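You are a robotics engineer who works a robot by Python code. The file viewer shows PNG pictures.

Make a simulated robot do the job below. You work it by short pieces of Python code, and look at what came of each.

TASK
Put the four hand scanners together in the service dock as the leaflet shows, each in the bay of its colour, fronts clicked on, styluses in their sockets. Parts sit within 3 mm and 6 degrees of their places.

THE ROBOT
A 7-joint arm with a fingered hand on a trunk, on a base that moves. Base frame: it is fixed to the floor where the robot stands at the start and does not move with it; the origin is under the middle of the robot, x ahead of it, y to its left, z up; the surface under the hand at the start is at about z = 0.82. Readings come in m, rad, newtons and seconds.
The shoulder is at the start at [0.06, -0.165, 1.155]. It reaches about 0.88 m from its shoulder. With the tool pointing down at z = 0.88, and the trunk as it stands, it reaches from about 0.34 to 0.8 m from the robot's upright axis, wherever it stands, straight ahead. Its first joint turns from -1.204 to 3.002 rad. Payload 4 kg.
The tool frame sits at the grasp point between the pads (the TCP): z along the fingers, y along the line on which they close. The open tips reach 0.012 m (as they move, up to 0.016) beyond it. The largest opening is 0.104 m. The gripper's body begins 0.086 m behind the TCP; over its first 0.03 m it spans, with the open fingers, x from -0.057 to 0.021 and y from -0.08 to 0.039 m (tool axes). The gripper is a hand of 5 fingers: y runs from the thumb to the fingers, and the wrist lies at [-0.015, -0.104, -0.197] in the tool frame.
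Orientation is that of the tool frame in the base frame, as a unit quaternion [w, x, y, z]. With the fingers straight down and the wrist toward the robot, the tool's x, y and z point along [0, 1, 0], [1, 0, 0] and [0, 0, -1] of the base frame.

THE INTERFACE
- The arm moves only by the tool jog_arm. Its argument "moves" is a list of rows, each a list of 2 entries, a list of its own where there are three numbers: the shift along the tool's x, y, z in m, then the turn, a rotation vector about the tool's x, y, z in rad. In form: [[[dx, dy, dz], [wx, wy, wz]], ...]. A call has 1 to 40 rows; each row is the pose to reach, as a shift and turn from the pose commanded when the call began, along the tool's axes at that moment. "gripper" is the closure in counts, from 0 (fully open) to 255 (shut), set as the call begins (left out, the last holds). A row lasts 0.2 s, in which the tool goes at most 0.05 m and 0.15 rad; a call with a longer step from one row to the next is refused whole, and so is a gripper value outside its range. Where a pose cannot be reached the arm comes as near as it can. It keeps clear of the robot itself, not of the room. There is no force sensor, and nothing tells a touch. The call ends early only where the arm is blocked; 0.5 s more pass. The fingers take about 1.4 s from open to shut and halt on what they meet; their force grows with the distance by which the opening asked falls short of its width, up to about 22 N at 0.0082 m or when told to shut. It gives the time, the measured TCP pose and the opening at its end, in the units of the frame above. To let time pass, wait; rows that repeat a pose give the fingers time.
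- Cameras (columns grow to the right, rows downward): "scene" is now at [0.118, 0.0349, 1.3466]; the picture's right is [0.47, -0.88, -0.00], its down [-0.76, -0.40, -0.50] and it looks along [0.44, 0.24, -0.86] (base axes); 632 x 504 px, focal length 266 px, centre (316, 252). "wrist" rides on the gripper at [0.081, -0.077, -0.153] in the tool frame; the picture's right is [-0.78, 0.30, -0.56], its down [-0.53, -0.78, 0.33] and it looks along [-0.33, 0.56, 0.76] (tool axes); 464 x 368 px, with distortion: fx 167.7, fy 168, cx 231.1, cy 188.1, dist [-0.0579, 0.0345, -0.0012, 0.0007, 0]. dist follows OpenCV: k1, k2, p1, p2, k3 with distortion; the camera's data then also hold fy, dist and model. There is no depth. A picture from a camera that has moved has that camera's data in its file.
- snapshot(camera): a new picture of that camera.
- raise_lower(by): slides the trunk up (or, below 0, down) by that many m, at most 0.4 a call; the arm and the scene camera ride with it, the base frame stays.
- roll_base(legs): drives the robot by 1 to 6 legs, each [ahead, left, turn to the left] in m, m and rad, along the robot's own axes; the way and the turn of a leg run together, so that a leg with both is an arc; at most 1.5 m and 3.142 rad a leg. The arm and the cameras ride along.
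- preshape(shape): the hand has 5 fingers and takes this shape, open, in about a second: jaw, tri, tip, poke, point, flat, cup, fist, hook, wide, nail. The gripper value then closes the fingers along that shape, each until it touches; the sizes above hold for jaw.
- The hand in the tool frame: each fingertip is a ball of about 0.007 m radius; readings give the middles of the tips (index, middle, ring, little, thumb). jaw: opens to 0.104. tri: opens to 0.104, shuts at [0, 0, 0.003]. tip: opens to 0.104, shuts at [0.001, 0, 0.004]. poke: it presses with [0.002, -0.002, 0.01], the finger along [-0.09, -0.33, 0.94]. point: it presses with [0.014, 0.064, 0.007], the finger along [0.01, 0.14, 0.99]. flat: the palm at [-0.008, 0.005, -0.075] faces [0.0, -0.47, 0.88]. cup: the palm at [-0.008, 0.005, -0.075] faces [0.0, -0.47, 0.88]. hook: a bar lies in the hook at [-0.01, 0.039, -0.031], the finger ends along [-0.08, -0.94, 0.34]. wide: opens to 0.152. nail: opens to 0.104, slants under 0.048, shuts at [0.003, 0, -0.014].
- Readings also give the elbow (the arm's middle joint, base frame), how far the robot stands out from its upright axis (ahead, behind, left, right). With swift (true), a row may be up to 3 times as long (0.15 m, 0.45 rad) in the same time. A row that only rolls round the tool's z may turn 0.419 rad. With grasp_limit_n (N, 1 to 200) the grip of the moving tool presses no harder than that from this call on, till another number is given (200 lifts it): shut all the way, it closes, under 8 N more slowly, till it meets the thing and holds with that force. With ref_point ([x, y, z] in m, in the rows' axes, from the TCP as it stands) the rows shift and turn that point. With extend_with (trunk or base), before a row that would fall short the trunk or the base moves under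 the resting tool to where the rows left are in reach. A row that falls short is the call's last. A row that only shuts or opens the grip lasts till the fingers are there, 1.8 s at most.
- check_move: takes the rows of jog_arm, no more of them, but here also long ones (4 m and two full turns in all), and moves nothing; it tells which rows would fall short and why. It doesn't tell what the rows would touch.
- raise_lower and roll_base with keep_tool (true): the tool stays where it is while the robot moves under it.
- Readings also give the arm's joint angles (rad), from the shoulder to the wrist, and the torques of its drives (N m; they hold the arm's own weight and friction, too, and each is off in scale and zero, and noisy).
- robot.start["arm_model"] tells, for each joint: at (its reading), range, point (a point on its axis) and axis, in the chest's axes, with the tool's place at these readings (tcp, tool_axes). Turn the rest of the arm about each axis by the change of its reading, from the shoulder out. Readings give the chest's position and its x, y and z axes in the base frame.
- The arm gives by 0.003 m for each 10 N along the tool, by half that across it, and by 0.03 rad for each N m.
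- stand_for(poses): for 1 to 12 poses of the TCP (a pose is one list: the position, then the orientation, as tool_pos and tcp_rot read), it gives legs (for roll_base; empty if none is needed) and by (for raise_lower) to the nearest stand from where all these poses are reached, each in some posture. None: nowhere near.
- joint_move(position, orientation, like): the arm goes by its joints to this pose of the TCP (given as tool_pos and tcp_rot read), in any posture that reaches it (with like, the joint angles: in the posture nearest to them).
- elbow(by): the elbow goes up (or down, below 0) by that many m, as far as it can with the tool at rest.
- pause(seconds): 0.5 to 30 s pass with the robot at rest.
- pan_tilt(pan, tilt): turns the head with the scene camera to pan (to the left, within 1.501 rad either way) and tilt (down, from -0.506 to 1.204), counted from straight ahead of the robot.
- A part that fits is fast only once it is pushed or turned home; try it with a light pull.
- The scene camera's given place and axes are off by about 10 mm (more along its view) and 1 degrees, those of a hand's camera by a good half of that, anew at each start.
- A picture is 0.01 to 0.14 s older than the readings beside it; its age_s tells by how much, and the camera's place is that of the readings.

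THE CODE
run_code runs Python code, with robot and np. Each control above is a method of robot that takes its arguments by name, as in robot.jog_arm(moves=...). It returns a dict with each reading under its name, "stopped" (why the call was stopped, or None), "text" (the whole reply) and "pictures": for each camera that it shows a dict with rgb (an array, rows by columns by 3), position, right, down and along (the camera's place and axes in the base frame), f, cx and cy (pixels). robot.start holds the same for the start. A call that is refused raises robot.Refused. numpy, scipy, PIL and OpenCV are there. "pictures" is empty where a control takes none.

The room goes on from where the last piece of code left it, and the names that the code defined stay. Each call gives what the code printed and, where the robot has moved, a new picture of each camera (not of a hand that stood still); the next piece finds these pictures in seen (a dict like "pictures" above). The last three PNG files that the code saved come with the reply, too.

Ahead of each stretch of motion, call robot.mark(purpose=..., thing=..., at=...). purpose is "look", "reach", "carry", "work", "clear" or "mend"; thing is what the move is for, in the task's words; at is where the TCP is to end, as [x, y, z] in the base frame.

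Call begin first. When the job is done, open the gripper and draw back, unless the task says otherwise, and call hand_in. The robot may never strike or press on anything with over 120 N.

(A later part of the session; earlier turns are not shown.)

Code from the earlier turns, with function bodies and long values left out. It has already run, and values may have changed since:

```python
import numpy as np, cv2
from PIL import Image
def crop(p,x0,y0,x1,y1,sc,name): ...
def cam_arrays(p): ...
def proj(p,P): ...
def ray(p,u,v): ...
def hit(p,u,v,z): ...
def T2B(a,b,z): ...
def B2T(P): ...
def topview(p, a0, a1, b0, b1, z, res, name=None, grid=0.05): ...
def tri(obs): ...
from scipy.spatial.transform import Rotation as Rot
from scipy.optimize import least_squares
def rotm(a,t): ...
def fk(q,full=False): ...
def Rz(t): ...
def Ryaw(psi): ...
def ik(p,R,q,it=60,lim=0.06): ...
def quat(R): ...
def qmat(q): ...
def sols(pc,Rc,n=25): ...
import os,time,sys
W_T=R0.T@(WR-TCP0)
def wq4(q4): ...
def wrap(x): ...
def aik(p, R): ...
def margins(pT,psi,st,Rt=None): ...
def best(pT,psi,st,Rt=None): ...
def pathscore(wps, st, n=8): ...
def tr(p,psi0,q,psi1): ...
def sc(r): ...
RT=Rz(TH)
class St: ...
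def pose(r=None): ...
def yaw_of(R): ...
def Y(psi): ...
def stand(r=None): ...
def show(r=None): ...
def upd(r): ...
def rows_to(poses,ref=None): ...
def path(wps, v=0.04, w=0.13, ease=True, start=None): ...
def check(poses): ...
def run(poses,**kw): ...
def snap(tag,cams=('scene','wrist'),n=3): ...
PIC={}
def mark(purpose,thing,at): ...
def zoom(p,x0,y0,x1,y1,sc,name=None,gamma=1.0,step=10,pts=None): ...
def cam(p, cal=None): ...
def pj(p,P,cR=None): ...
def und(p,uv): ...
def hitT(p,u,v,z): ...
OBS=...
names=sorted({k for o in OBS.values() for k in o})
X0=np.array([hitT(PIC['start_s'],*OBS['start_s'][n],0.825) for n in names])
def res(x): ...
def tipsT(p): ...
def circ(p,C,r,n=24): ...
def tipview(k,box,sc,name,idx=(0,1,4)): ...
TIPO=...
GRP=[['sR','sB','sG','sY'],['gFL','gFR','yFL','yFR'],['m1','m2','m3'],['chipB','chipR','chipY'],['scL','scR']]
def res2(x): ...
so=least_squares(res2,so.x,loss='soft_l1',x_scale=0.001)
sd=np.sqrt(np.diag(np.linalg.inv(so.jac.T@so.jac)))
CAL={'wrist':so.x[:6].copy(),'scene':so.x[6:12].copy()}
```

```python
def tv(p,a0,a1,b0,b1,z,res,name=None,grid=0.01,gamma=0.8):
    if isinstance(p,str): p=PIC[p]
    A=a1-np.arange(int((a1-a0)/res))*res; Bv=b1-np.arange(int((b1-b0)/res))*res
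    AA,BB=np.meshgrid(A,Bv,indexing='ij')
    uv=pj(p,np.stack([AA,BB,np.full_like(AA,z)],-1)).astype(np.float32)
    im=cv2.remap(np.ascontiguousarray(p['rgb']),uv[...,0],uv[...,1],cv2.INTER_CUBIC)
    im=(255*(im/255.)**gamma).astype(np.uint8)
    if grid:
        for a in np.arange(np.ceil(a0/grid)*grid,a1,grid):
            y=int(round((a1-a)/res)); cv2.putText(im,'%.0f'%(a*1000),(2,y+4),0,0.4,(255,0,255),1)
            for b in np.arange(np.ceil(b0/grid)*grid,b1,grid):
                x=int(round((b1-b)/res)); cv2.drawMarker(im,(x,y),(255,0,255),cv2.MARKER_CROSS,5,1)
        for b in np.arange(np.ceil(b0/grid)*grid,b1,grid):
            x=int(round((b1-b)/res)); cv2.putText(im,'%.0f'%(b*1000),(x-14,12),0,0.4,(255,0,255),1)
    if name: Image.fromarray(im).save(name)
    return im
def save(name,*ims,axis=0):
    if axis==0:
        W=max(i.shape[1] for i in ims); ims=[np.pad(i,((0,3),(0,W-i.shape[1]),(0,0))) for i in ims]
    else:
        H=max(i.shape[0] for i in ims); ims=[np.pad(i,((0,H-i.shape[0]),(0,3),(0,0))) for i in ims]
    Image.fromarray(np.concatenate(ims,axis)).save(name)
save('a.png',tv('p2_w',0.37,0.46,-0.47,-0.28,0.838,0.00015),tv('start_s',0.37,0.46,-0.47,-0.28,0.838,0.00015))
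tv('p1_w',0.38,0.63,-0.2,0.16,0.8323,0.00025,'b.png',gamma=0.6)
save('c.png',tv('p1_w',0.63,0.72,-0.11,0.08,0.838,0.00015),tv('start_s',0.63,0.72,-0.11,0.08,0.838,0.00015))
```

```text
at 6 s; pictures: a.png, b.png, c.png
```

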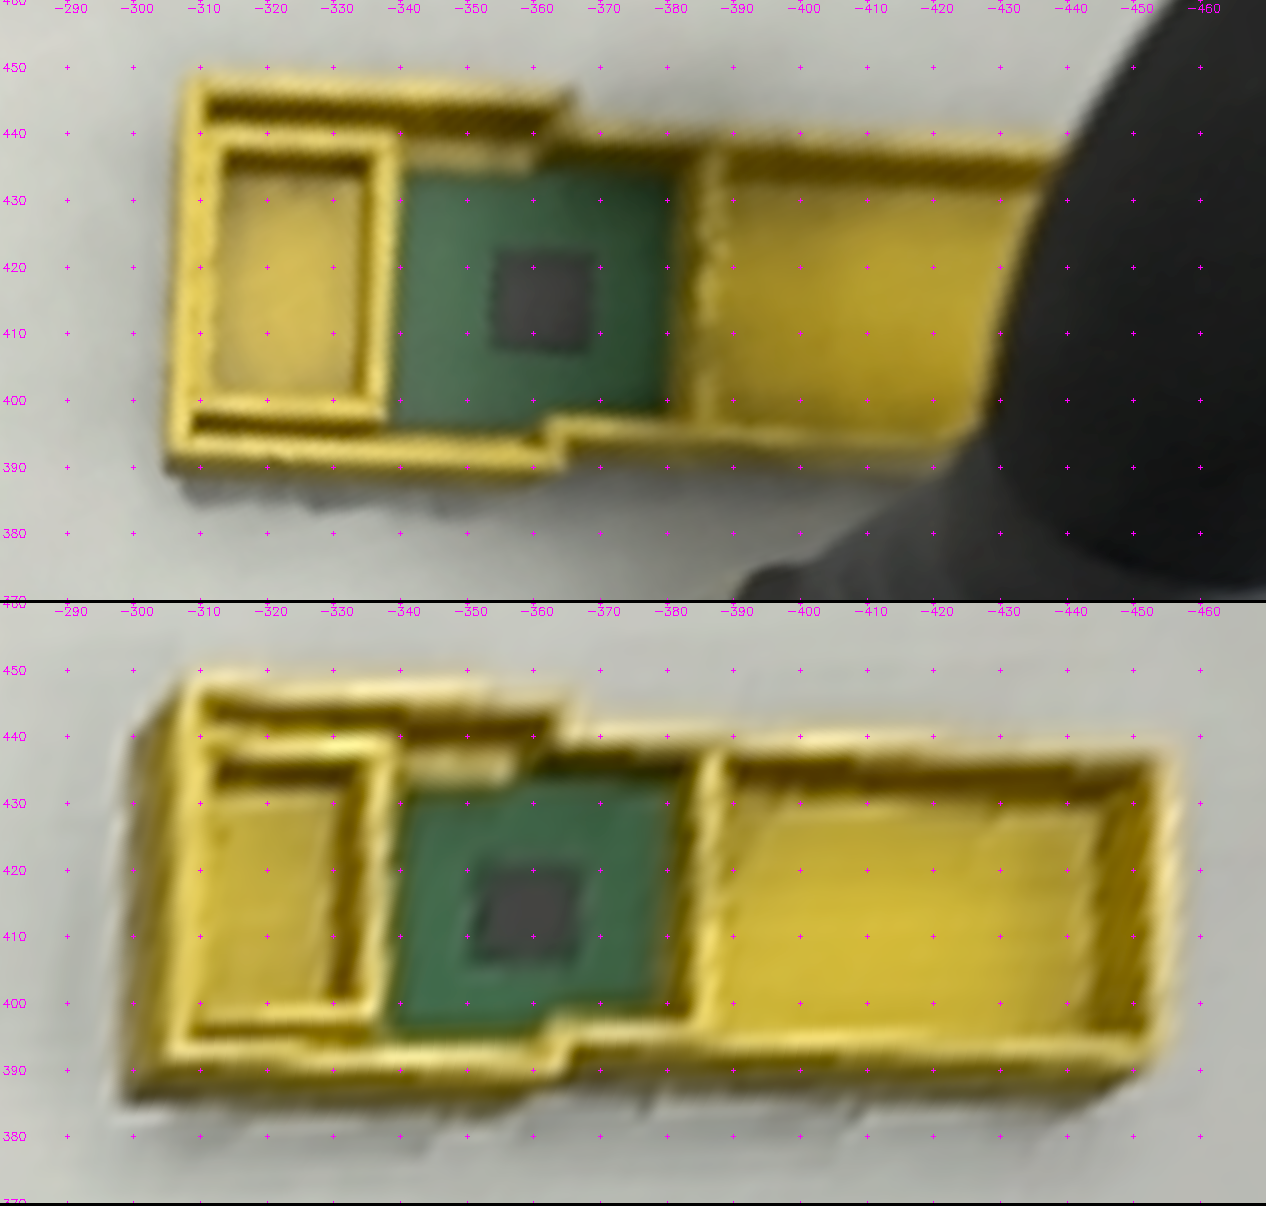

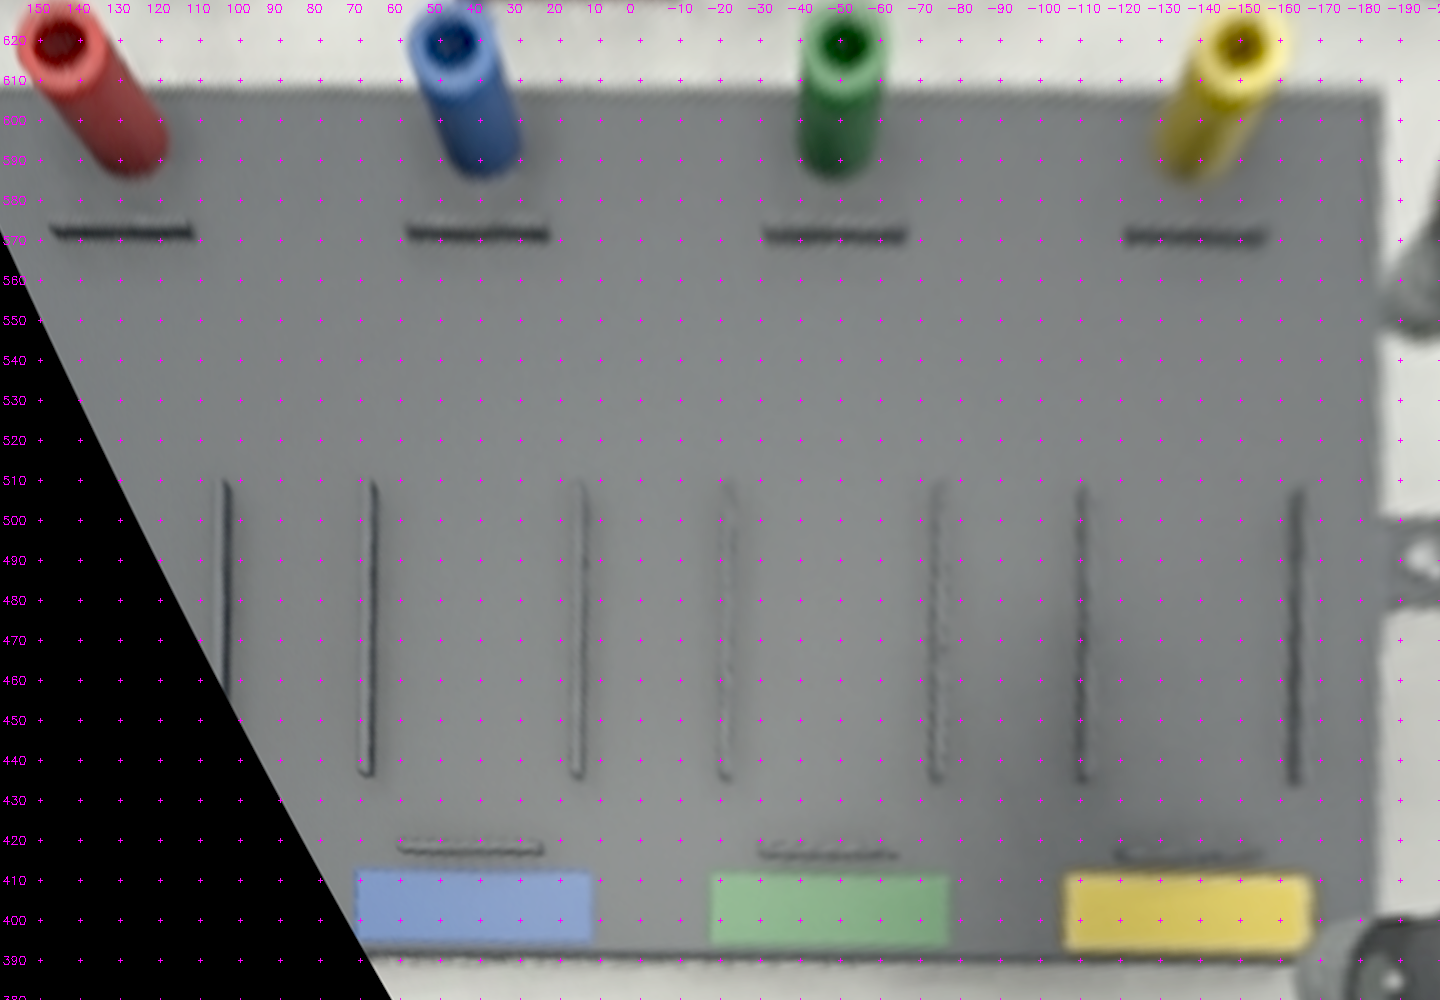

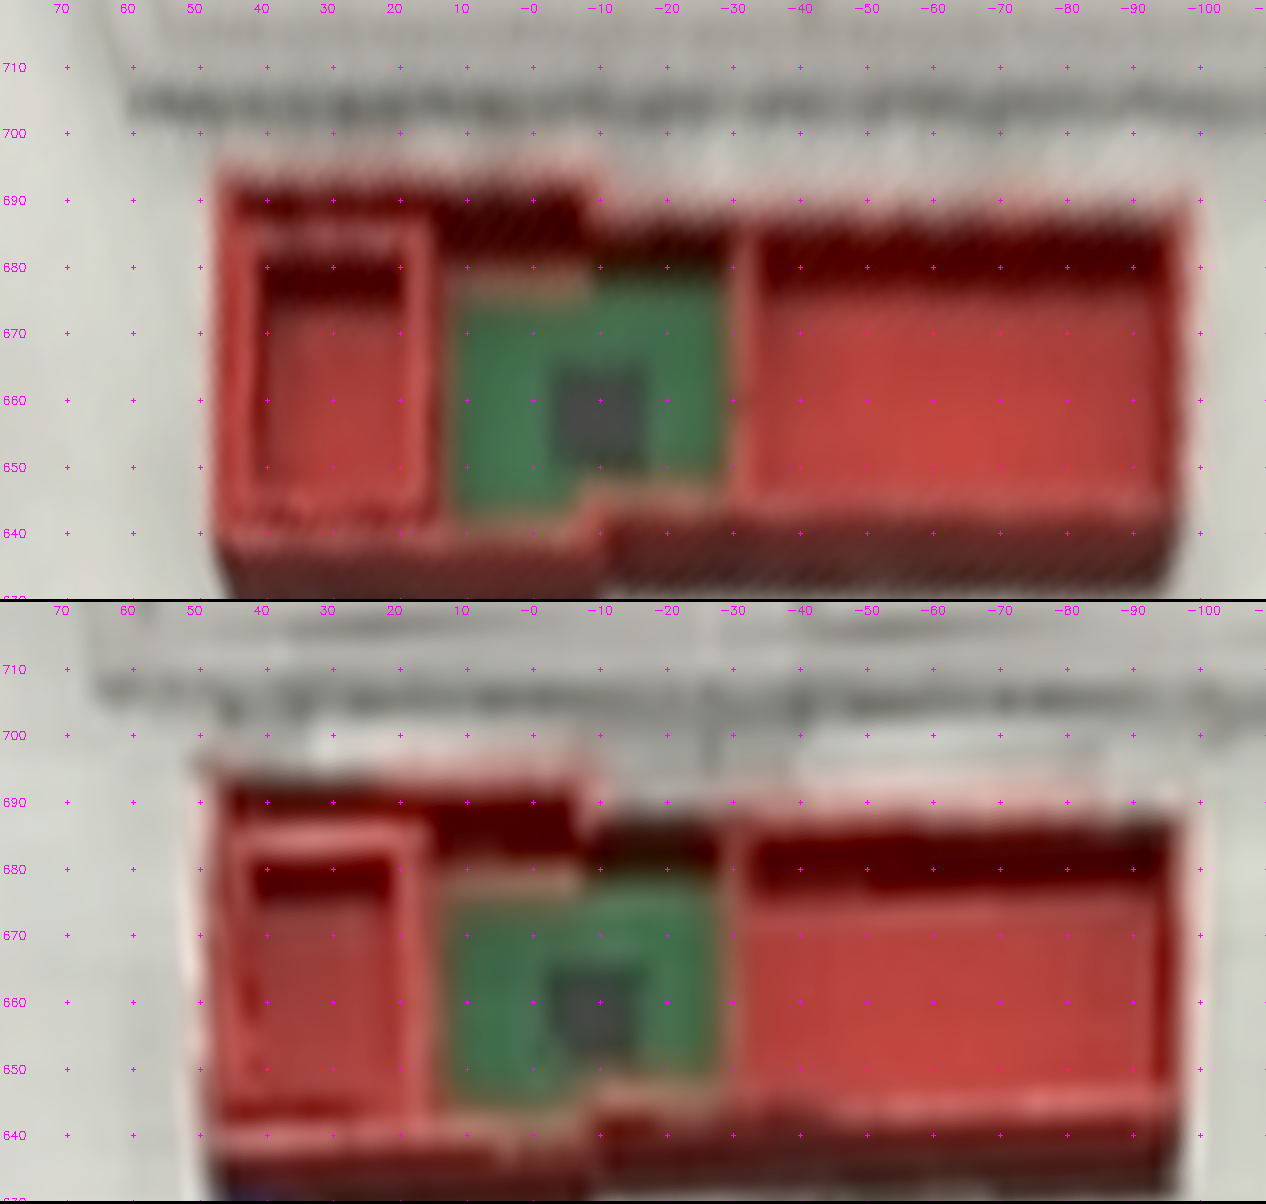

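```python
src=r'''
import scipy.sparse as sp
from scipy.ndimage import map_coordinates
def box(x0,x1,y0,y1,z0,z1,key): return ('box',(x0,x1,y0,y1,z0,z1),key)
def dec(x0,x1,y0,y1,z,key): return ('dec',(x0,x1,y0,y1,z),key)
def cyl(x,y,r,z0,z1,key): return ('cyl',(x,y,r,z0,z1),key)
def disc(x,y,r,z,key): return ('disc',(x,y,r,z),key)
NC=16; CS=np.stack([np.cos(np.arange(NC)*2*np.pi/NC),np.sin(np.arange(NC)*2*np.pi/NC)],1)*1.013
BF=[((4,5,7,6),'t'),((0,2,3,1),'b'),((1,3,7,5),'+x'),((0,4,6,2),'-x'),((2,6,7,3),'+y'),((0,1,5,4),'-y')]
BE=[(0,1),(2,3),(4,5),(6,7),(0,2),(1,3),(4,6),(5,7),(0,4),(1,5),(2,6),(3,7)]
def verts(prims):
    V=[]
    for t,a,k in prims:
        if t=='box': V+=[(a[i],a[2+j],a[4+l]) for l in (0,1) for j in (0,1) for i in (0,1)]
        elif t=='dec': V+=[(a[0],a[2],a[4]),(a[1],a[2],a[4]),(a[1],a[3],a[4]),(a[0],a[3],a[4])]
        elif t=='cyl': V+=[(a[0]+a[2]*c,a[1]+a[2]*s_,z) for z in a[3:5] for c,s_ in CS]
        else: V+=[(a[0]+a[2]*c,a[1]+a[2]*s_,a[3]) for c,s_ in CS]
    return np.array(V)
def topo(prims):
    F=[];E=[];n=0
    for t,a,k in prims:
        if t=='box': F+=[([n+i for i in f],k+d) for f,d in BF]; E+=[(n+i,n+j) for i,j in BE]; n+=8
        elif t=='dec': F.append(([n,n+1,n+2,n+3],k)); E+=[(n+i,n+(i+1)%4) for i in range(4)]; n+=4
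        elif t=='cyl':
            F.append(([n+NC+i for i in range(NC)],k+'t'))
            for i in range(NC):
                j=(i+1)%NC; F.append(([n+i,n+j,n+NC+j,n+NC+i],k+'s%d'%(i//4))); E+=[(n+i,n+j),(n+NC+i,n+NC+j),(n+i,n+NC+i)]
            n+=2*NC
        else: F.append(([n+i for i in range(NC)],k)); E+=[(n+i,n+(i+1)%NC) for i in range(NC)]; n+=NC
    return F,np.array(E)
class Dm:
    def __init__(s,P,k): s.P=P; s.k=k
    def __getattr__(s,n): return s.P[s.k+'.'+n]
def vloc(kind,P): return verts(KIND[kind](Dm(P,kind)))
def addpar(n,v,sg):
    PAR[n]=float(v); PRI[n]=float(v); SIG[n]=sg
PN=['x','y','z','yaw','rx','ry']
def addobj(name,kind,x,y,z=0,yaw=0,base='table',sig=(0.02,0.02,0,0.2,0,0),rx=0,ry=0):
    OBJ[name]=dict(kind=kind,base=base)
    for n,v,sg in zip(PN,(x,y,z,np.radians(yaw),rx,ry),sig): addpar(name+'.'+n,v,sg)
def rv(v):
    return cv2.Rodrigues(np.array(v,float))[0]
RFL=np.array([[1.,0,0],[0,-1,0],[0,0,-1]])
def picdelta(tag,P): return np.array([P.get(tag+'.d%d'%i,0.) for i in range(6)])
def toolpose(p,P=None):
    P=P or PAR; w=PIC[p['tag']+'_w']; c,R=cam_arrays(w); c=RT.T@c; R=RT.T@w['Rn']; d=picdelta(p['tag']+'_w',P)
    Rt=R@WNOM[1].T; return c-Rt@WNOM[0]+d[:3], rv(d[3:])@Rt
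def objpose(name,P=None,p=None):
    P=P or PAR; o=OBJ[name]; x,y,z,yw,rx,ry=[P[name+'.'+n] for n in PN]
    t=np.array([x,y,z]); R=rv([rx,ry,0])@rv([0,0,yw]); b=o['base']
    if b=='table': return t+[0,0,P['table.z']],R
    if b=='tool':
        t0,R0_=toolpose(p,P) if p is not None else (np.zeros(3),np.eye(3)); R0_=R0_@RFL
    else:
        t0,R0_=objpose(b,P,p); t=t+[0,0,SEAT[OBJ[b]['kind'],o['kind']](P)]
    return t0+R0_@t,R0_@R
def camP(p,P=None):
    P=P or PAR; c,_=cam_arrays(p); R=p['Rn']; k=p['cam']; d=np.array([P[k+'.c%d'%i] for i in range(6)]); e=picdelta(p['tag']+'_'+k[0],P)
    return RT.T@(c+R@d[:3])+e[:3], rv(e[3:])@RT.T@R@rv(d[3:])
def cam(p,cal=None): return camP(p)
SS=3; RAYS={}
def rays(p):
    if p['cam'] not in RAYS:
        H,W=p['rgb'].shape[:2]; u=(np.arange(W*SS)+0.5)/SS-0.5; v=(np.arange(H*SS)+0.5)/SS-0.5
        U,V=np.meshgrid(u,v); rr=np.random.default_rng(1); U=U+rr.uniform(-.5,.5,U.shape)/SS; V=V+rr.uniform(-.5,.5,U.shape)/SS
        r=und(p,np.stack([U,V],-1)).astype(np.float32); RAYS[p['cam']]=(r[...,0].copy(),r[...,1].copy())
    return RAYS[p['cam']]
I3=(np.zeros(3),np.eye(3))
def render(p,names):
    X,Yy=rays(p); H,W=X.shape; c,R=camP(p); iz=np.zeros((H,W),np.float32); ID=np.zeros((H,W),np.int32); keys={('bg',''):0}; geo={}
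    for nm in names:
        kind=OBJ[nm]['kind']; pr=KIND[kind](Dm(PAR,kind)); F,E=topo(pr); t,Ro=objpose(nm,PAR,p); Vw=verts(pr)@Ro.T+t; Vc=(Vw-c)@R; geo[nm]=(Vw,E,Vc)
        uv=pj(p,Vc,I3); bad=(Vc[:,2]<0.02)|(np.abs(Vc[:,:2]).max(1)>2.3*Vc[:,2])
        for f,k in F:
            v=Vc[f]; n=np.cross(v[1]-v[0],v[2]-v[1]); d=n@v[0]
            if d>=-1e-14 or bad[f].all(): continue
            if bad[f].any(): x0,y0,x1,y1=0,0,W,H
            else:
                lo=uv[f].min(0); hi=uv[f].max(0); m=1.5+0.03*(hi-lo).max()
                x0,y0=np.maximum(((lo-m+0.5)*SS).astype(int),0); x1,y1=np.minimum(((hi+m+0.5)*SS).astype(int),[W,H])
                if x1<=x0 or y1<=y0: continue
            x=X[y0:y1,x0:x1]; y=Yy[y0:y1,x0:x1]; n=(n/d).astype(np.float32); w=n[0]*x+n[1]*y+n[2]; ok=w>iz[y0:y1,x0:x1]
            for e in np.cross(v,np.roll(v,-1,0)).astype(np.float32): ok&=(e[0]*x+e[1]*y+e[2])<=0
            iz[y0:y1,x0:x1][ok]=w[ok]; ID[y0:y1,x0:x1][ok]=keys.setdefault((nm,k),len(keys))
    return ID,iz,keys,geo
def handmask(p):
    H,W=p['rgb'].shape[:2]; m=np.zeros((H,W),np.uint8); t,R=toolpose(p); tips=np.array(p['r']['fingertips']); c,Rc=camP(p)
    def ball(C,r):
        if ((C-c)@Rc)[2]>r+0.01:
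            q=circ(p,C,r,12)
            if np.abs(q).max()<3000: cv2.fillConvexPoly(m,cv2.convexHull(np.round(q).astype(np.int32)),1)
    def caps(A,B_,r0,r1):
        for s_ in np.linspace(0,1,12): ball(A+(B_-A)*s_,r0+(r1-r0)*s_)
    T=lambda v: t+R@np.array(v)
    if p['cam']=='wrist':
        cv2.fillPoly(m,[np.array([(270,175),(280,153),(305,152),(350,182),(442,238),(464,236),(464,368),(360,368),(325,315),(303,268),(285,245),(265,235),(266,200),(280,196)],np.int32)],1)
        uv=pj(p,t+tips@R.T)
        def c2(a,b,r0,r1):
            for s_ in np.linspace(0,1,20): cv2.circle(m,tuple(int(round(x)) for x in np.array(a)+(np.array(b)-np.array(a))*s_),int(r0+(r1-r0)*s_),1,-1)
        for i in (0,1,2,3):
            if tips[i,2]>-0.03: mid=(uv[i]+[280,168])/2+[-3,-4]; c2(uv[i],mid,7,11); c2(mid,(280,168),11,13)
            else: c2(uv[i],(290,200),9,12)
        mid=(uv[4]+[285,235])/2+[3,12]; c2(uv[4]+[1,3],mid,11,24); c2(mid,(285,235),24,31)
    else:
        for i in range(4):
            k=np.array([0.008-0.018*i,0.03,-0.07]); mid=(tips[i]+k)/2+[0,0.012,0]; caps(T(tips[i]),T(mid),0.009,0.012); caps(T(mid),T(k),0.012,0.014)
        k=np.array([0.0,-0.04,-0.09]); mid=(tips[4]+k)/2+[0,-0.008,0]; caps(T(tips[4]),T(mid),0.011,0.016); caps(T(mid),T(k),0.016,0.022)
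        caps(T([-0.016,0.015,-0.08]),T([-0.015,-0.045,-0.12]),0.042,0.047); caps(T([-0.015,-0.045,-0.12]),T(W_T),0.047,0.062)
        caps(T([0.085,-0.08,-0.16]),T([0.0,-0.08,-0.17]),0.028,0.02); El=RT.T@np.array(p['r']['elbow']); caps(T(W_T),El,0.055,0.06)
    for poly in p.get('xmask',[]): cv2.fillPoly(m,[np.array(poly,np.int32)],1)
    return m
BLUR={'wrist':0.6,'scene':0.35}
def synth(p,ID,keys,mask):
    H,W=p['rgb'].shape[:2]; img=p['rgb'].astype(np.float32)
    yy,xx=np.nonzero(ID>0)
    near=cv2.dilate((cv2.resize((ID>0).astype(np.float32),(W,H),interpolation=cv2.INTER_AREA)>0).astype(np.uint8),np.ones((7,7),np.uint8))>0
    pix=(np.arange(H*SS)[:,None]//SS)*W+np.arange(W*SS)[None]//SS
    C=sp.csr_matrix((np.full(ID.size,1/SS**2,np.float32),(pix.ravel(),ID.ravel())),shape=(H*W,len(keys)))
    sg=BLUR[p['cam']]; k=np.exp(-np.arange(-2,3)**2/(2*sg*sg)); k/=k.sum()
    if (p['cam'],sg) not in RAYS:
        def B1(n): return sp.diags([np.full(n-abs(i),k[i+2]) for i in range(-2,3)],list(range(-2,3)))
        RAYS[p['cam'],sg]=sp.kron(B1(H),B1(W)).tocsr().astype(np.float32)
    C=RAYS[p['cam'],sg]@C
    use=(near&(mask==0)).ravel(); A=C[use]; b=img.reshape(-1,3)[use]
    mx=A.max(1).toarray().ravel(); w=np.where(mx>0.995,0.25,1.0)
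    A2=A.multiply(A); mean=(A2.T@b+1e-3*100)/(np.asarray(A2.sum(0)).T+1e-3); w0=w.copy()
    for it in range(3):
        Aw=A.multiply(w[:,None]).tocsr(); col=np.linalg.solve((Aw.T@A).toarray()+0.1*np.eye(len(keys)),Aw.T@b+0.1*mean)
        e=np.linalg.norm(A@col-b,axis=1); w=w0/(1+(e/25)**2)
    return (C@col).reshape(H,W,3).astype(np.float32),col
def match(key,names=None,rng_=2.0,only=None):
    p=PIC[key]; names=names or p['objs']; ID,iz,keys,geo=render(p,names); mask=handmask(p); syn,col=synth(p,ID,keys,mask); p['syn']=syn; p['mask']=mask
    H,W=mask.shape; img=p['rgb'].astype(np.float32); out={}; md=cv2.dilate(mask,np.ones((5,5),np.uint8)); c,R=camP(p)
    izmin=cv2.erode(iz,np.ones((3,3),np.uint8))
    for nm in (only or names):
        Vw,E,Vc=geo[nm]; uv=pj(p,Vw); L=np.minimum(np.linalg.norm(uv[E[:,0]]-uv[E[:,1]],axis=1),500); n=np.maximum(np.floor(L/2).astype(int),(L>0.8))
        ei=np.repeat(np.arange(len(E)),n)
        if len(ei)==0: continue
        tt=np.concatenate([(np.arange(k)+0.5)/k for k in n if k>0]); i0,i1=E[ei].T
        Pw=Vw[i0]*(1-tt[:,None])+Vw[i1]*tt[:,None]; Pc=(Pw-c)@R; u=pj(p,Pw); d=pj(p,Pw+1e-3*(Vw[i1]-Vw[i0]))-u; d/=np.linalg.norm(d,axis=1)[:,None]+1e-12; nr=d[:,::-1]*[1,-1]
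        ok=(Pc[:,2]>0.03)&(np.abs(Pc[:,:2]).max(1)<2.0*Pc[:,2])&(u[:,0]>4)&(u[:,1]>4)&(u[:,0]<W-5)&(u[:,1]<H-5)
        i0,i1,tt,Pc,u,d,nr=[x[ok] for x in (i0,i1,tt,Pc,u,d,nr)]
        def sub(A,q): q=np.floor((q+0.5)*SS).astype(int); return A[q[:,1],q[:,0]]
        ia,ib=sub(ID,u+0.5*nr),sub(ID,u-0.5*nr)
        ok=(ia!=ib)&(sub(izmin,u)<1/(Pc[:,2]-0.0008))&(md[np.round(u[:,1]).astype(int),np.round(u[:,0]).astype(int)]==0)&(np.linalg.norm(col[ia]-col[ib],axis=1)>14)
        i0,i1,tt,u,d,nr=[x[ok] for x in (i0,i1,tt,u,d,nr)]
        if len(u)<3: continue
        def prof(A,ts):
            q=(u[:,None]+ts[None,:,None]*nr[:,None]); o=0
            for s_ in (-0.7,0.7):
                qq=(q+s_*d[:,None]).astype(np.float32); o=o+cv2.remap(A,qq[...,0],qq[...,1],cv2.INTER_CUBIC)/2
            return o
        h=0.125; nw=16; ns=int(rng_/h)
        S=prof(syn,np.arange(-nw,nw+1,2)*h); Rl=prof(img,np.arange(-nw-ns,nw+ns+1)*h)
        ww=np.exp(-(np.arange(-nw,nw+1,2)*h)**2/(2*1.4**2))[None,:,None]; ww/=ww.sum()
        S=S-(S*ww).sum(1,keepdims=True); ss=(S*S*ww).sum((1,2))+1e-6; cost=[]
        for k in range(2*ns+1):
            r=Rl[:,k:k+2*nw+1:2]; r=r-(r*ww).sum(1,keepdims=True); rs=(r*S*ww).sum((1,2)); g=np.clip(rs/ss,0.6,1.6)
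            cost.append(((r*r*ww).sum((1,2))-2*g*rs+g*g*ss)/ss)
        cost=np.array(cost).T; k=np.argmin(cost+0.02*((np.arange(2*ns+1)-ns)*h/rng_)**2,1); kk=np.clip(k,1,2*ns-1); ar=np.arange(len(k))
        c0,cm,cp=cost[ar,kk],cost[ar,kk-1],cost[ar,kk+1]; cur=(cm+cp-2*c0)
        sh=(kk-ns+np.clip(0.5*(cm-cp)/np.maximum(cur,1e-6),-1,1))*h
        sig=np.sqrt(0.2**2+(c0+0.01+9/ss)/np.maximum(cur/h**2/2,1e-3)*0.6)
        ok=(k==kk)&(c0<0.45)&(cur>0)&(ss>12)
        if ok.sum()>=3: out[nm]=dict(i0=i0[ok],i1=i1[ok],t=tt[ok][:,None],n=nr[ok],u=(u+sh[:,None]*nr)[ok],s=sig[ok],tot=len(ok))
    p.setdefault('M',{}); 
    for nm in (only or names): p['M'].pop(nm,None)
    p['M'].update(out); return out
class Rec(dict):
    def __init__(s,P): s.P=P; s.used=set()
    def __bool__(s): return True
    def __getitem__(s,k): s.used.add(k); return s.P[k]
    def get(s,k,d=None):
        if k in s.P: s.used.add(k); return s.P[k]
        return d
def blockres(p,nm,m,P,V=None):
    V=vloc(OBJ[nm]['kind'],P) if V is None else V; t,R=objpose(nm,P,p); X=(V[m['i0']]*(1-m['t'])+V[m['i1']]*m['t'])@R.T+t
    return ((pj(p,X,camP(p,P))-m['u'])*m['n']).sum(1)
EXTRA=[]
def solve(keys,free=None,it=3,only=None,extra=False,verbose=False):
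    fr=lambda n: SIG[n]>0 and (free is None or any(n==f or n.startswith(f+'.') for f in free))
    blocks=[(PIC[k],nm,m) for k in keys for nm,m in PIC[k].get('M',{}).items() if nm in PIC[k]['objs'] and (only is None or nm in only)]
    fns=[]
    for p,nm,m in blocks:
        rc=Rec(PAR); blockres(p,nm,m,rc); fns.append((p,nm,m,[n for n in rc.used if fr(n)]))
    ex=[]
    if extra:
        for f in EXTRA:
            rc=Rec(PAR); f(rc); ex.append((f,[n for n in rc.used if fr(n)]))
    N=sorted({n for x in fns for n in x[3]}|{n for x in ex for n in x[1]}); ix={n:i for i,n in enumerate(N)}
    for _ in range(it):
        Hh=np.diag([1/SIG[n]**2 for n in N]); g=np.array([(PAR[n]-PRI[n])/SIG[n]**2 for n in N]); stats=[]; VC={}
        for p,nm,m,us in fns:
            kind=OBJ[nm]['kind']
            if kind not in VC: VC[kind]=vloc(kind,PAR)
            r0=blockres(p,nm,m,PAR,VC[kind]); J=np.zeros((len(r0),len(us)))
            for j,n in enumerate(us):
                PAR[n]+=1e-6
                if n.startswith(kind+'.') and (kind,n) not in VC: VC[kind,n]=vloc(kind,PAR)
                J[:,j]=(blockres(p,nm,m,PAR,VC.get((kind,n),VC[kind]))-r0)/1e-6; PAR[n]-=1e-6
            w=1/m['s']**2/(1+(r0/m['s']/2)**2)/3; ii=[ix[n] for n in us]
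            Hh[np.ix_(ii,ii)]+=J.T@(J*w[:,None]); g[ii]+=J.T@(w*r0); stats.append((p['tag']+'_'+p['cam'][0],nm,len(r0),m['tot'],round(float(np.median(np.abs(r0))),2)))
        for f,us in ex:
            r0=f(PAR); J=np.zeros((len(r0),len(us)))
            for j,n in enumerate(us):
                PAR[n]+=1e-6; J[:,j]=(f(PAR)-r0)/1e-6; PAR[n]-=1e-6
            ii=[ix[n] for n in us]; Hh[np.ix_(ii,ii)]+=J.T@J; g[ii]+=J.T@r0
        dx=-np.linalg.solve(Hh,g)
        for n,d in zip(N,dx): PAR[n]+=d
    SD.update(zip(N,np.sqrt(np.diag(np.linalg.inv(Hh)))))
    if verbose: print(stats)
    return stats
def pp(*pre):
    for f in pre:
        print(f+':',' '.join('%s=%.2f(%.2f)'%((n.split('.')[1],)+tuple(np.array([PAR[n],SD.get(n,0)])*(57.296 if n.split('.')[1] in('yaw','rx','ry','c3','c4','c5','d3','d4','d5') else 1000))) for n in PAR if n.startswith(f+'.') and (SIG[n]>0 or PAR[n]!=0)))
def reg(tag,objs):
    for c in 'sw':
        k=tag+'_'+c
        if k not in PIC: continue
        p=PIC[k]; U,_,Vt=np.linalg.svd(cam_arrays(p)[1]); p['Rn']=U@Vt; p['objs']=list(objs)
        for i in range(6): addpar(k+'.d%d'%i,0,PSIG[i])
def overlay(key,nm,sc=None,pad=8,box=None,side=True,gamma=0.8):
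    p=PIC[key]; H,W=p['rgb'].shape[:2]
    if box is None:
        uv=[]
        for n_ in ([nm] if isinstance(nm,str) else nm):
            t,R=objpose(n_,PAR,p); uv.append(pj(p,vloc(OBJ[n_]['kind'],PAR)@R.T+t))
        uv=np.concatenate(uv); box=(*np.maximum(uv.min(0)-pad,0),*np.minimum(uv.max(0)+pad,[W,H]))
    x0,y0,x1,y1=[int(b) for b in box]; sc=sc or max(2,int(min(740/(x1-x0),700/(y1-y0))))
    a=zoom(p,x0,y0,x1,y1,sc,gamma=gamma); ID,iz,keys,geo=render(p,p['objs']); c,R=camP(p); izmin=cv2.erode(iz,np.ones((3,3),np.uint8)); b=a.copy(); mk=handmask(p)
    for n_ in p['objs']:
        Vw,E,Vc=geo[n_]; uv=pj(p,Vw); L=np.minimum(np.linalg.norm(uv[E[:,0]]-uv[E[:,1]],axis=1),500); n=np.ceil(L*sc/3).astype(int)+1
        ei=np.repeat(np.arange(len(E)),n); tt=np.concatenate([np.linspace(0,1,k) for k in n])[:,None]; Pw=Vw[E[ei,0]]*(1-tt)+Vw[E[ei,1]]*tt; Pc=(Pw-c)@R; u=pj(p,Pw)
        ok=(Pc[:,2]>0.03)&(np.abs(Pc[:,:2]).max(1)<2.0*Pc[:,2])&(u[:,0]>x0)&(u[:,0]<x1-1)&(u[:,1]>y0)&(u[:,1]<y1-1); u=u[ok]; Pc=Pc[ok]; q=np.floor((u+0.5)*SS).astype(int)
        ok=(izmin[q[:,1],q[:,0]]<1/(Pc[:,2]-0.0008))&(mk[q[:,1]//SS,q[:,0]//SS]==0); q=np.round((u[ok]-[x0,y0])*sc).astype(int); b[q[:,1],q[:,0]]=(255,0,255) if n_[1:2]!='R' else (0,255,255)
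    if not side: return b
    return np.concatenate([b,zoom(np.clip(p['syn'],0,255).astype(np.uint8),x0,y0,x1,y1,sc,gamma=gamma) if side=='syn' else a],1)
'''
open('fit.py','w').write(src); exec(src)
PAR={};PRI={};SIG={};SD={};OBJ={};KIND={};SEAT={}
PSIG=[0.0004]*3+[0.0007]*3
for k in ('wrist','scene'):
    for i in range(6):
        addpar(k+'.c%d'%i,0,([0.005,0.005,0.008]+[0.009]*3)[i]*(1 if k=='wrist' else 1.9)); PAR[k+'.c%d'%i]=CAL[k][i]
addpar('table.z',0.8235,0.01)
def dims(kind,**kw):
    for n,v in kw.items():
        v,sg=v if isinstance(v,tuple) else (v,1.0); addpar(kind+'.'+n,v/1000,sg/1000)
def k_back(d):
    x0,x1=-d.L/2,d.L/2; xs=x1-d.HL; w=d.w; H=d.H; a=d.W/2; b=d.HW/2; p0=d.px-d.pl/2; p1=d.px+d.pl/2; q=d.pw/2; v=d.v
    return [box(x0,x0+w,-a,a,0,H,'o'),box(x0+w,xs,a-w,a,0,H,'l'),box(x0+w,xs,-a,-a+w,0,H,'r'),box(xs,xs+w,a-w,b,0,H,'l'),box(xs,xs+w,-b,-a+w,0,H,'r'),
      box(xs+w,x1-w,b-w,b,0,H,'l'),box(xs+w,x1-w,-b,-b+w,0,H,'r'),box(x1-w,x1,-b,b,0,H,'e'),
      dec(x0+w,d.dx,-a+w,a-w,d.f,'fl'),dec(d.dx,xs+w,-a+w,a-w,d.f,'fl2'),dec(xs+w,x1-w,-b+w,b-w,d.f,'fl2'),dec(p0,p1,-q,q,d.f+0.00005,'fl3'),
      box(d.dx,d.dx+v,-a+w,a-w,d.f,d.dh,'d'),box(p0-v,p0,-q-v,q+v,d.f,d.ph,'p'),box(p1,x1-w,-q-v,q+v,d.f,d.ph,'p2'),box(p0,p1,q,q+v,d.f,d.ph,'p'),box(p0,p1,-q-v,-q,d.f,d.ph,'p'),
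      dec(d.dx+v,p0-v,-d.cw/2,d.cw/2,d.cz,'pcb'),dec(d.kx-d.k/2,d.kx+d.k/2,-d.k/2,d.k/2,d.cz+0.0005,'chip')]
KIND['back']=k_back
dims('back',L=148,HL=58,w=(2.8,.5),H=(15,2),W=48,HW=58,px=57.5,pl=22,pw=37,v=(2.6,.5),f=(3,1),dx=-8,dh=(13,2),ph=(12,2),cw=41,cz=(3.6,1),kx=15,k=14)
def k_dock(d):
    T=d.T; pr=[box(d.x0,d.x1,-d.W/2,d.W/2,0,T,'pl')]
    for i,c in enumerate('RBGY'):
        y=(1.5-i)*d.p; g=d.g/2; e=d.e/2; r=d.r
        pr+=[box(d.r0,d.r1,y+g,y+g+r,T,T+d.h,'r%d'%i),box(d.r0,d.r1,y-g-r,y-g,T,T+d.h,'q%d'%i),box(e,e+r,y-d.ew/2,y+d.ew/2,T,T+d.h,'e%d'%i),box(-e-r,-e,y-d.ew/2,y+d.ew/2,T,T+d.h,'f%d'%i),
             dec(d.l0,d.l1,y-d.lw/2,y+d.lw/2,T+0.0003,'lab'+c),cyl(d.sx,y,d.sr,T,T+d.sh,'s'+c),disc(d.sx,y,d.hr,T+d.sh+0.00005,'h'+c)]
    for sg in (1,-1):
        y0,y1=sorted((sg*d.W/2,sg*(d.W/2+d.tl))); pr+=[box(d.tx-d.tw/2,d.tx+d.tw/2,y0,y1,0,d.th,'tab%d'%sg)]
    return pr
KIND['dock']=k_dock
dims('dock',T=(8,2),x0=(-102,2),x1=(114,2),W=(363,3),p=89.5,g=50,e=151,r=(3,.5),r0=(-59,2),r1=(15,2),h=(4,1),ew=35,l0=-100,l1=-82,lw=60,sx=(103,2),sr=10,sh=(24.5,2),hr=5.5,tl=(22,2),tx=(1,3),tw=(22,2),th=(2,1))
KIND['mod']=lambda d:[box(-d.L/2,d.L/2,-d.W/2,d.W/2,0,d.H,'m'),dec(-d.l/2,d.l/2,-d.w/2,d.w/2,d.H+0.0003,'win')]
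dims('mod',L=(34,2),W=(20,2),H=(16.5,2),l=(20,2),w=(10,2))
KIND['bat']=KIND['mod']; dims('bat',L=(58,3),W=(38,3),H=(16,2),l=(36,3),w=(22,3))
ws=[PIC[k] for k in PIC if k.endswith('_w')]
def update_wnom():
    global WNOM
    ws=[PIC[k] for k in PIC if k.endswith('_w')]
    a=[];b=[]
    for p in ws:
        c,R=cam_arrays(p); Rt=qmat(p['r']['tcp_rot']); a.append(Rt.T@(c-np.array(p['r']['tool_pos']))); b.append(Rt.T@R)
    U,_,Vt=np.linalg.svd(np.mean(b,0)); WNOM=(np.mean(a,0),U@Vt); print(WNOM[0],np.std(a,0),len(a))
update_wnom()
addobj('dk','dock',0.4935,-0.0035,0,-0.25)
addobj('bY0','back',0.4175,-0.381,0,88.3); addobj('bR0','back',0.6675,-0.0245,0,90)
addobj('m30','mod',0.472,-0.2395,0,10); addobj('m20','mod',0.6654,0.1163,0,-5); addobj('m10','mod',0.8647,0.1119,0,-28); addobj('t40','bat',0.668,-0.187,0,75)
CUR=['dk','bY0','bR0','m30','m20','m10','t40']
for t in ('start','p1','p2'): reg(t,CUR)
t0=time.time(); o=match('p2_w'); print(time.time()-t0,{k:(len(v['t']),v['tot']) for k,v in o.items()})
Image.fromarray(overlay('p2_w',None,box=(0,0,270,280),sc=3,side='syn')).save('a.png')
tv('start_s',0.33,0.92,0.05,0.53,0.838,0.0005,'b.png',grid=0.02); tv('start_s',0.33,0.92,-0.53,-0.1,0.838,0.0005,'c.png',grid=0.02)
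```

```text
[ 0.0803 -0.076  -0.1531] [0.0005 0.0002 0.0006] 3
Traceback (most recent call last):
  File "code20", line 287, in <module>
    t0=time.time(); o=match('p2_w'); print(time.time()-t0,{k:(len(v['t']),v['tot']) for k,v in o.items()})
                      ~~~~~^^^^^^^^
  File "code20", line 256, in k_back
    dec(d.dx+v,p0-v,-d.cw/2,d.cw/2,d.cz,'pcb'),dec(d.kx-d.k/2,d.kx+d.k/2,-d.k/2,d.k/2,d.cz+0.0005,'chip')]
                                                        ~~~^~
TypeError: unsupported operand type(s) for /: 'str' and 'int'
at 6 s; pictures: none, as the robot has not moved
```

```python
class Dm:
    def __init__(s,P,k): s._P=P; s._k=k
    def __getattr__(s,n): return s._P[s._k+'.'+n]
t0=time.time(); o=match('p2_w'); print(time.time()-t0,{k:(len(v['t']),v['tot']) for k,v in o.items()})
Image.fromarray(overlay('p2_w',None,box=(0,0,270,280),sc=3,side='syn')).save('a.png')
tv('start_s',0.33,0.92,0.05,0.53,0.838,0.0005,'b.png',grid=0.02); tv('start_s',0.33,0.92,-0.53,-0.1,0.838,0.0005,'c.png',grid=0.02)
```

```text
0.8878135681152344 {'dk': (322, 482), 'bY0': (438, 525), 'bR0': (23, 30), 'm30': (77, 88), 't40': (86, 110)}
at 6 s; pictures: a.png, b.png, c.png
```

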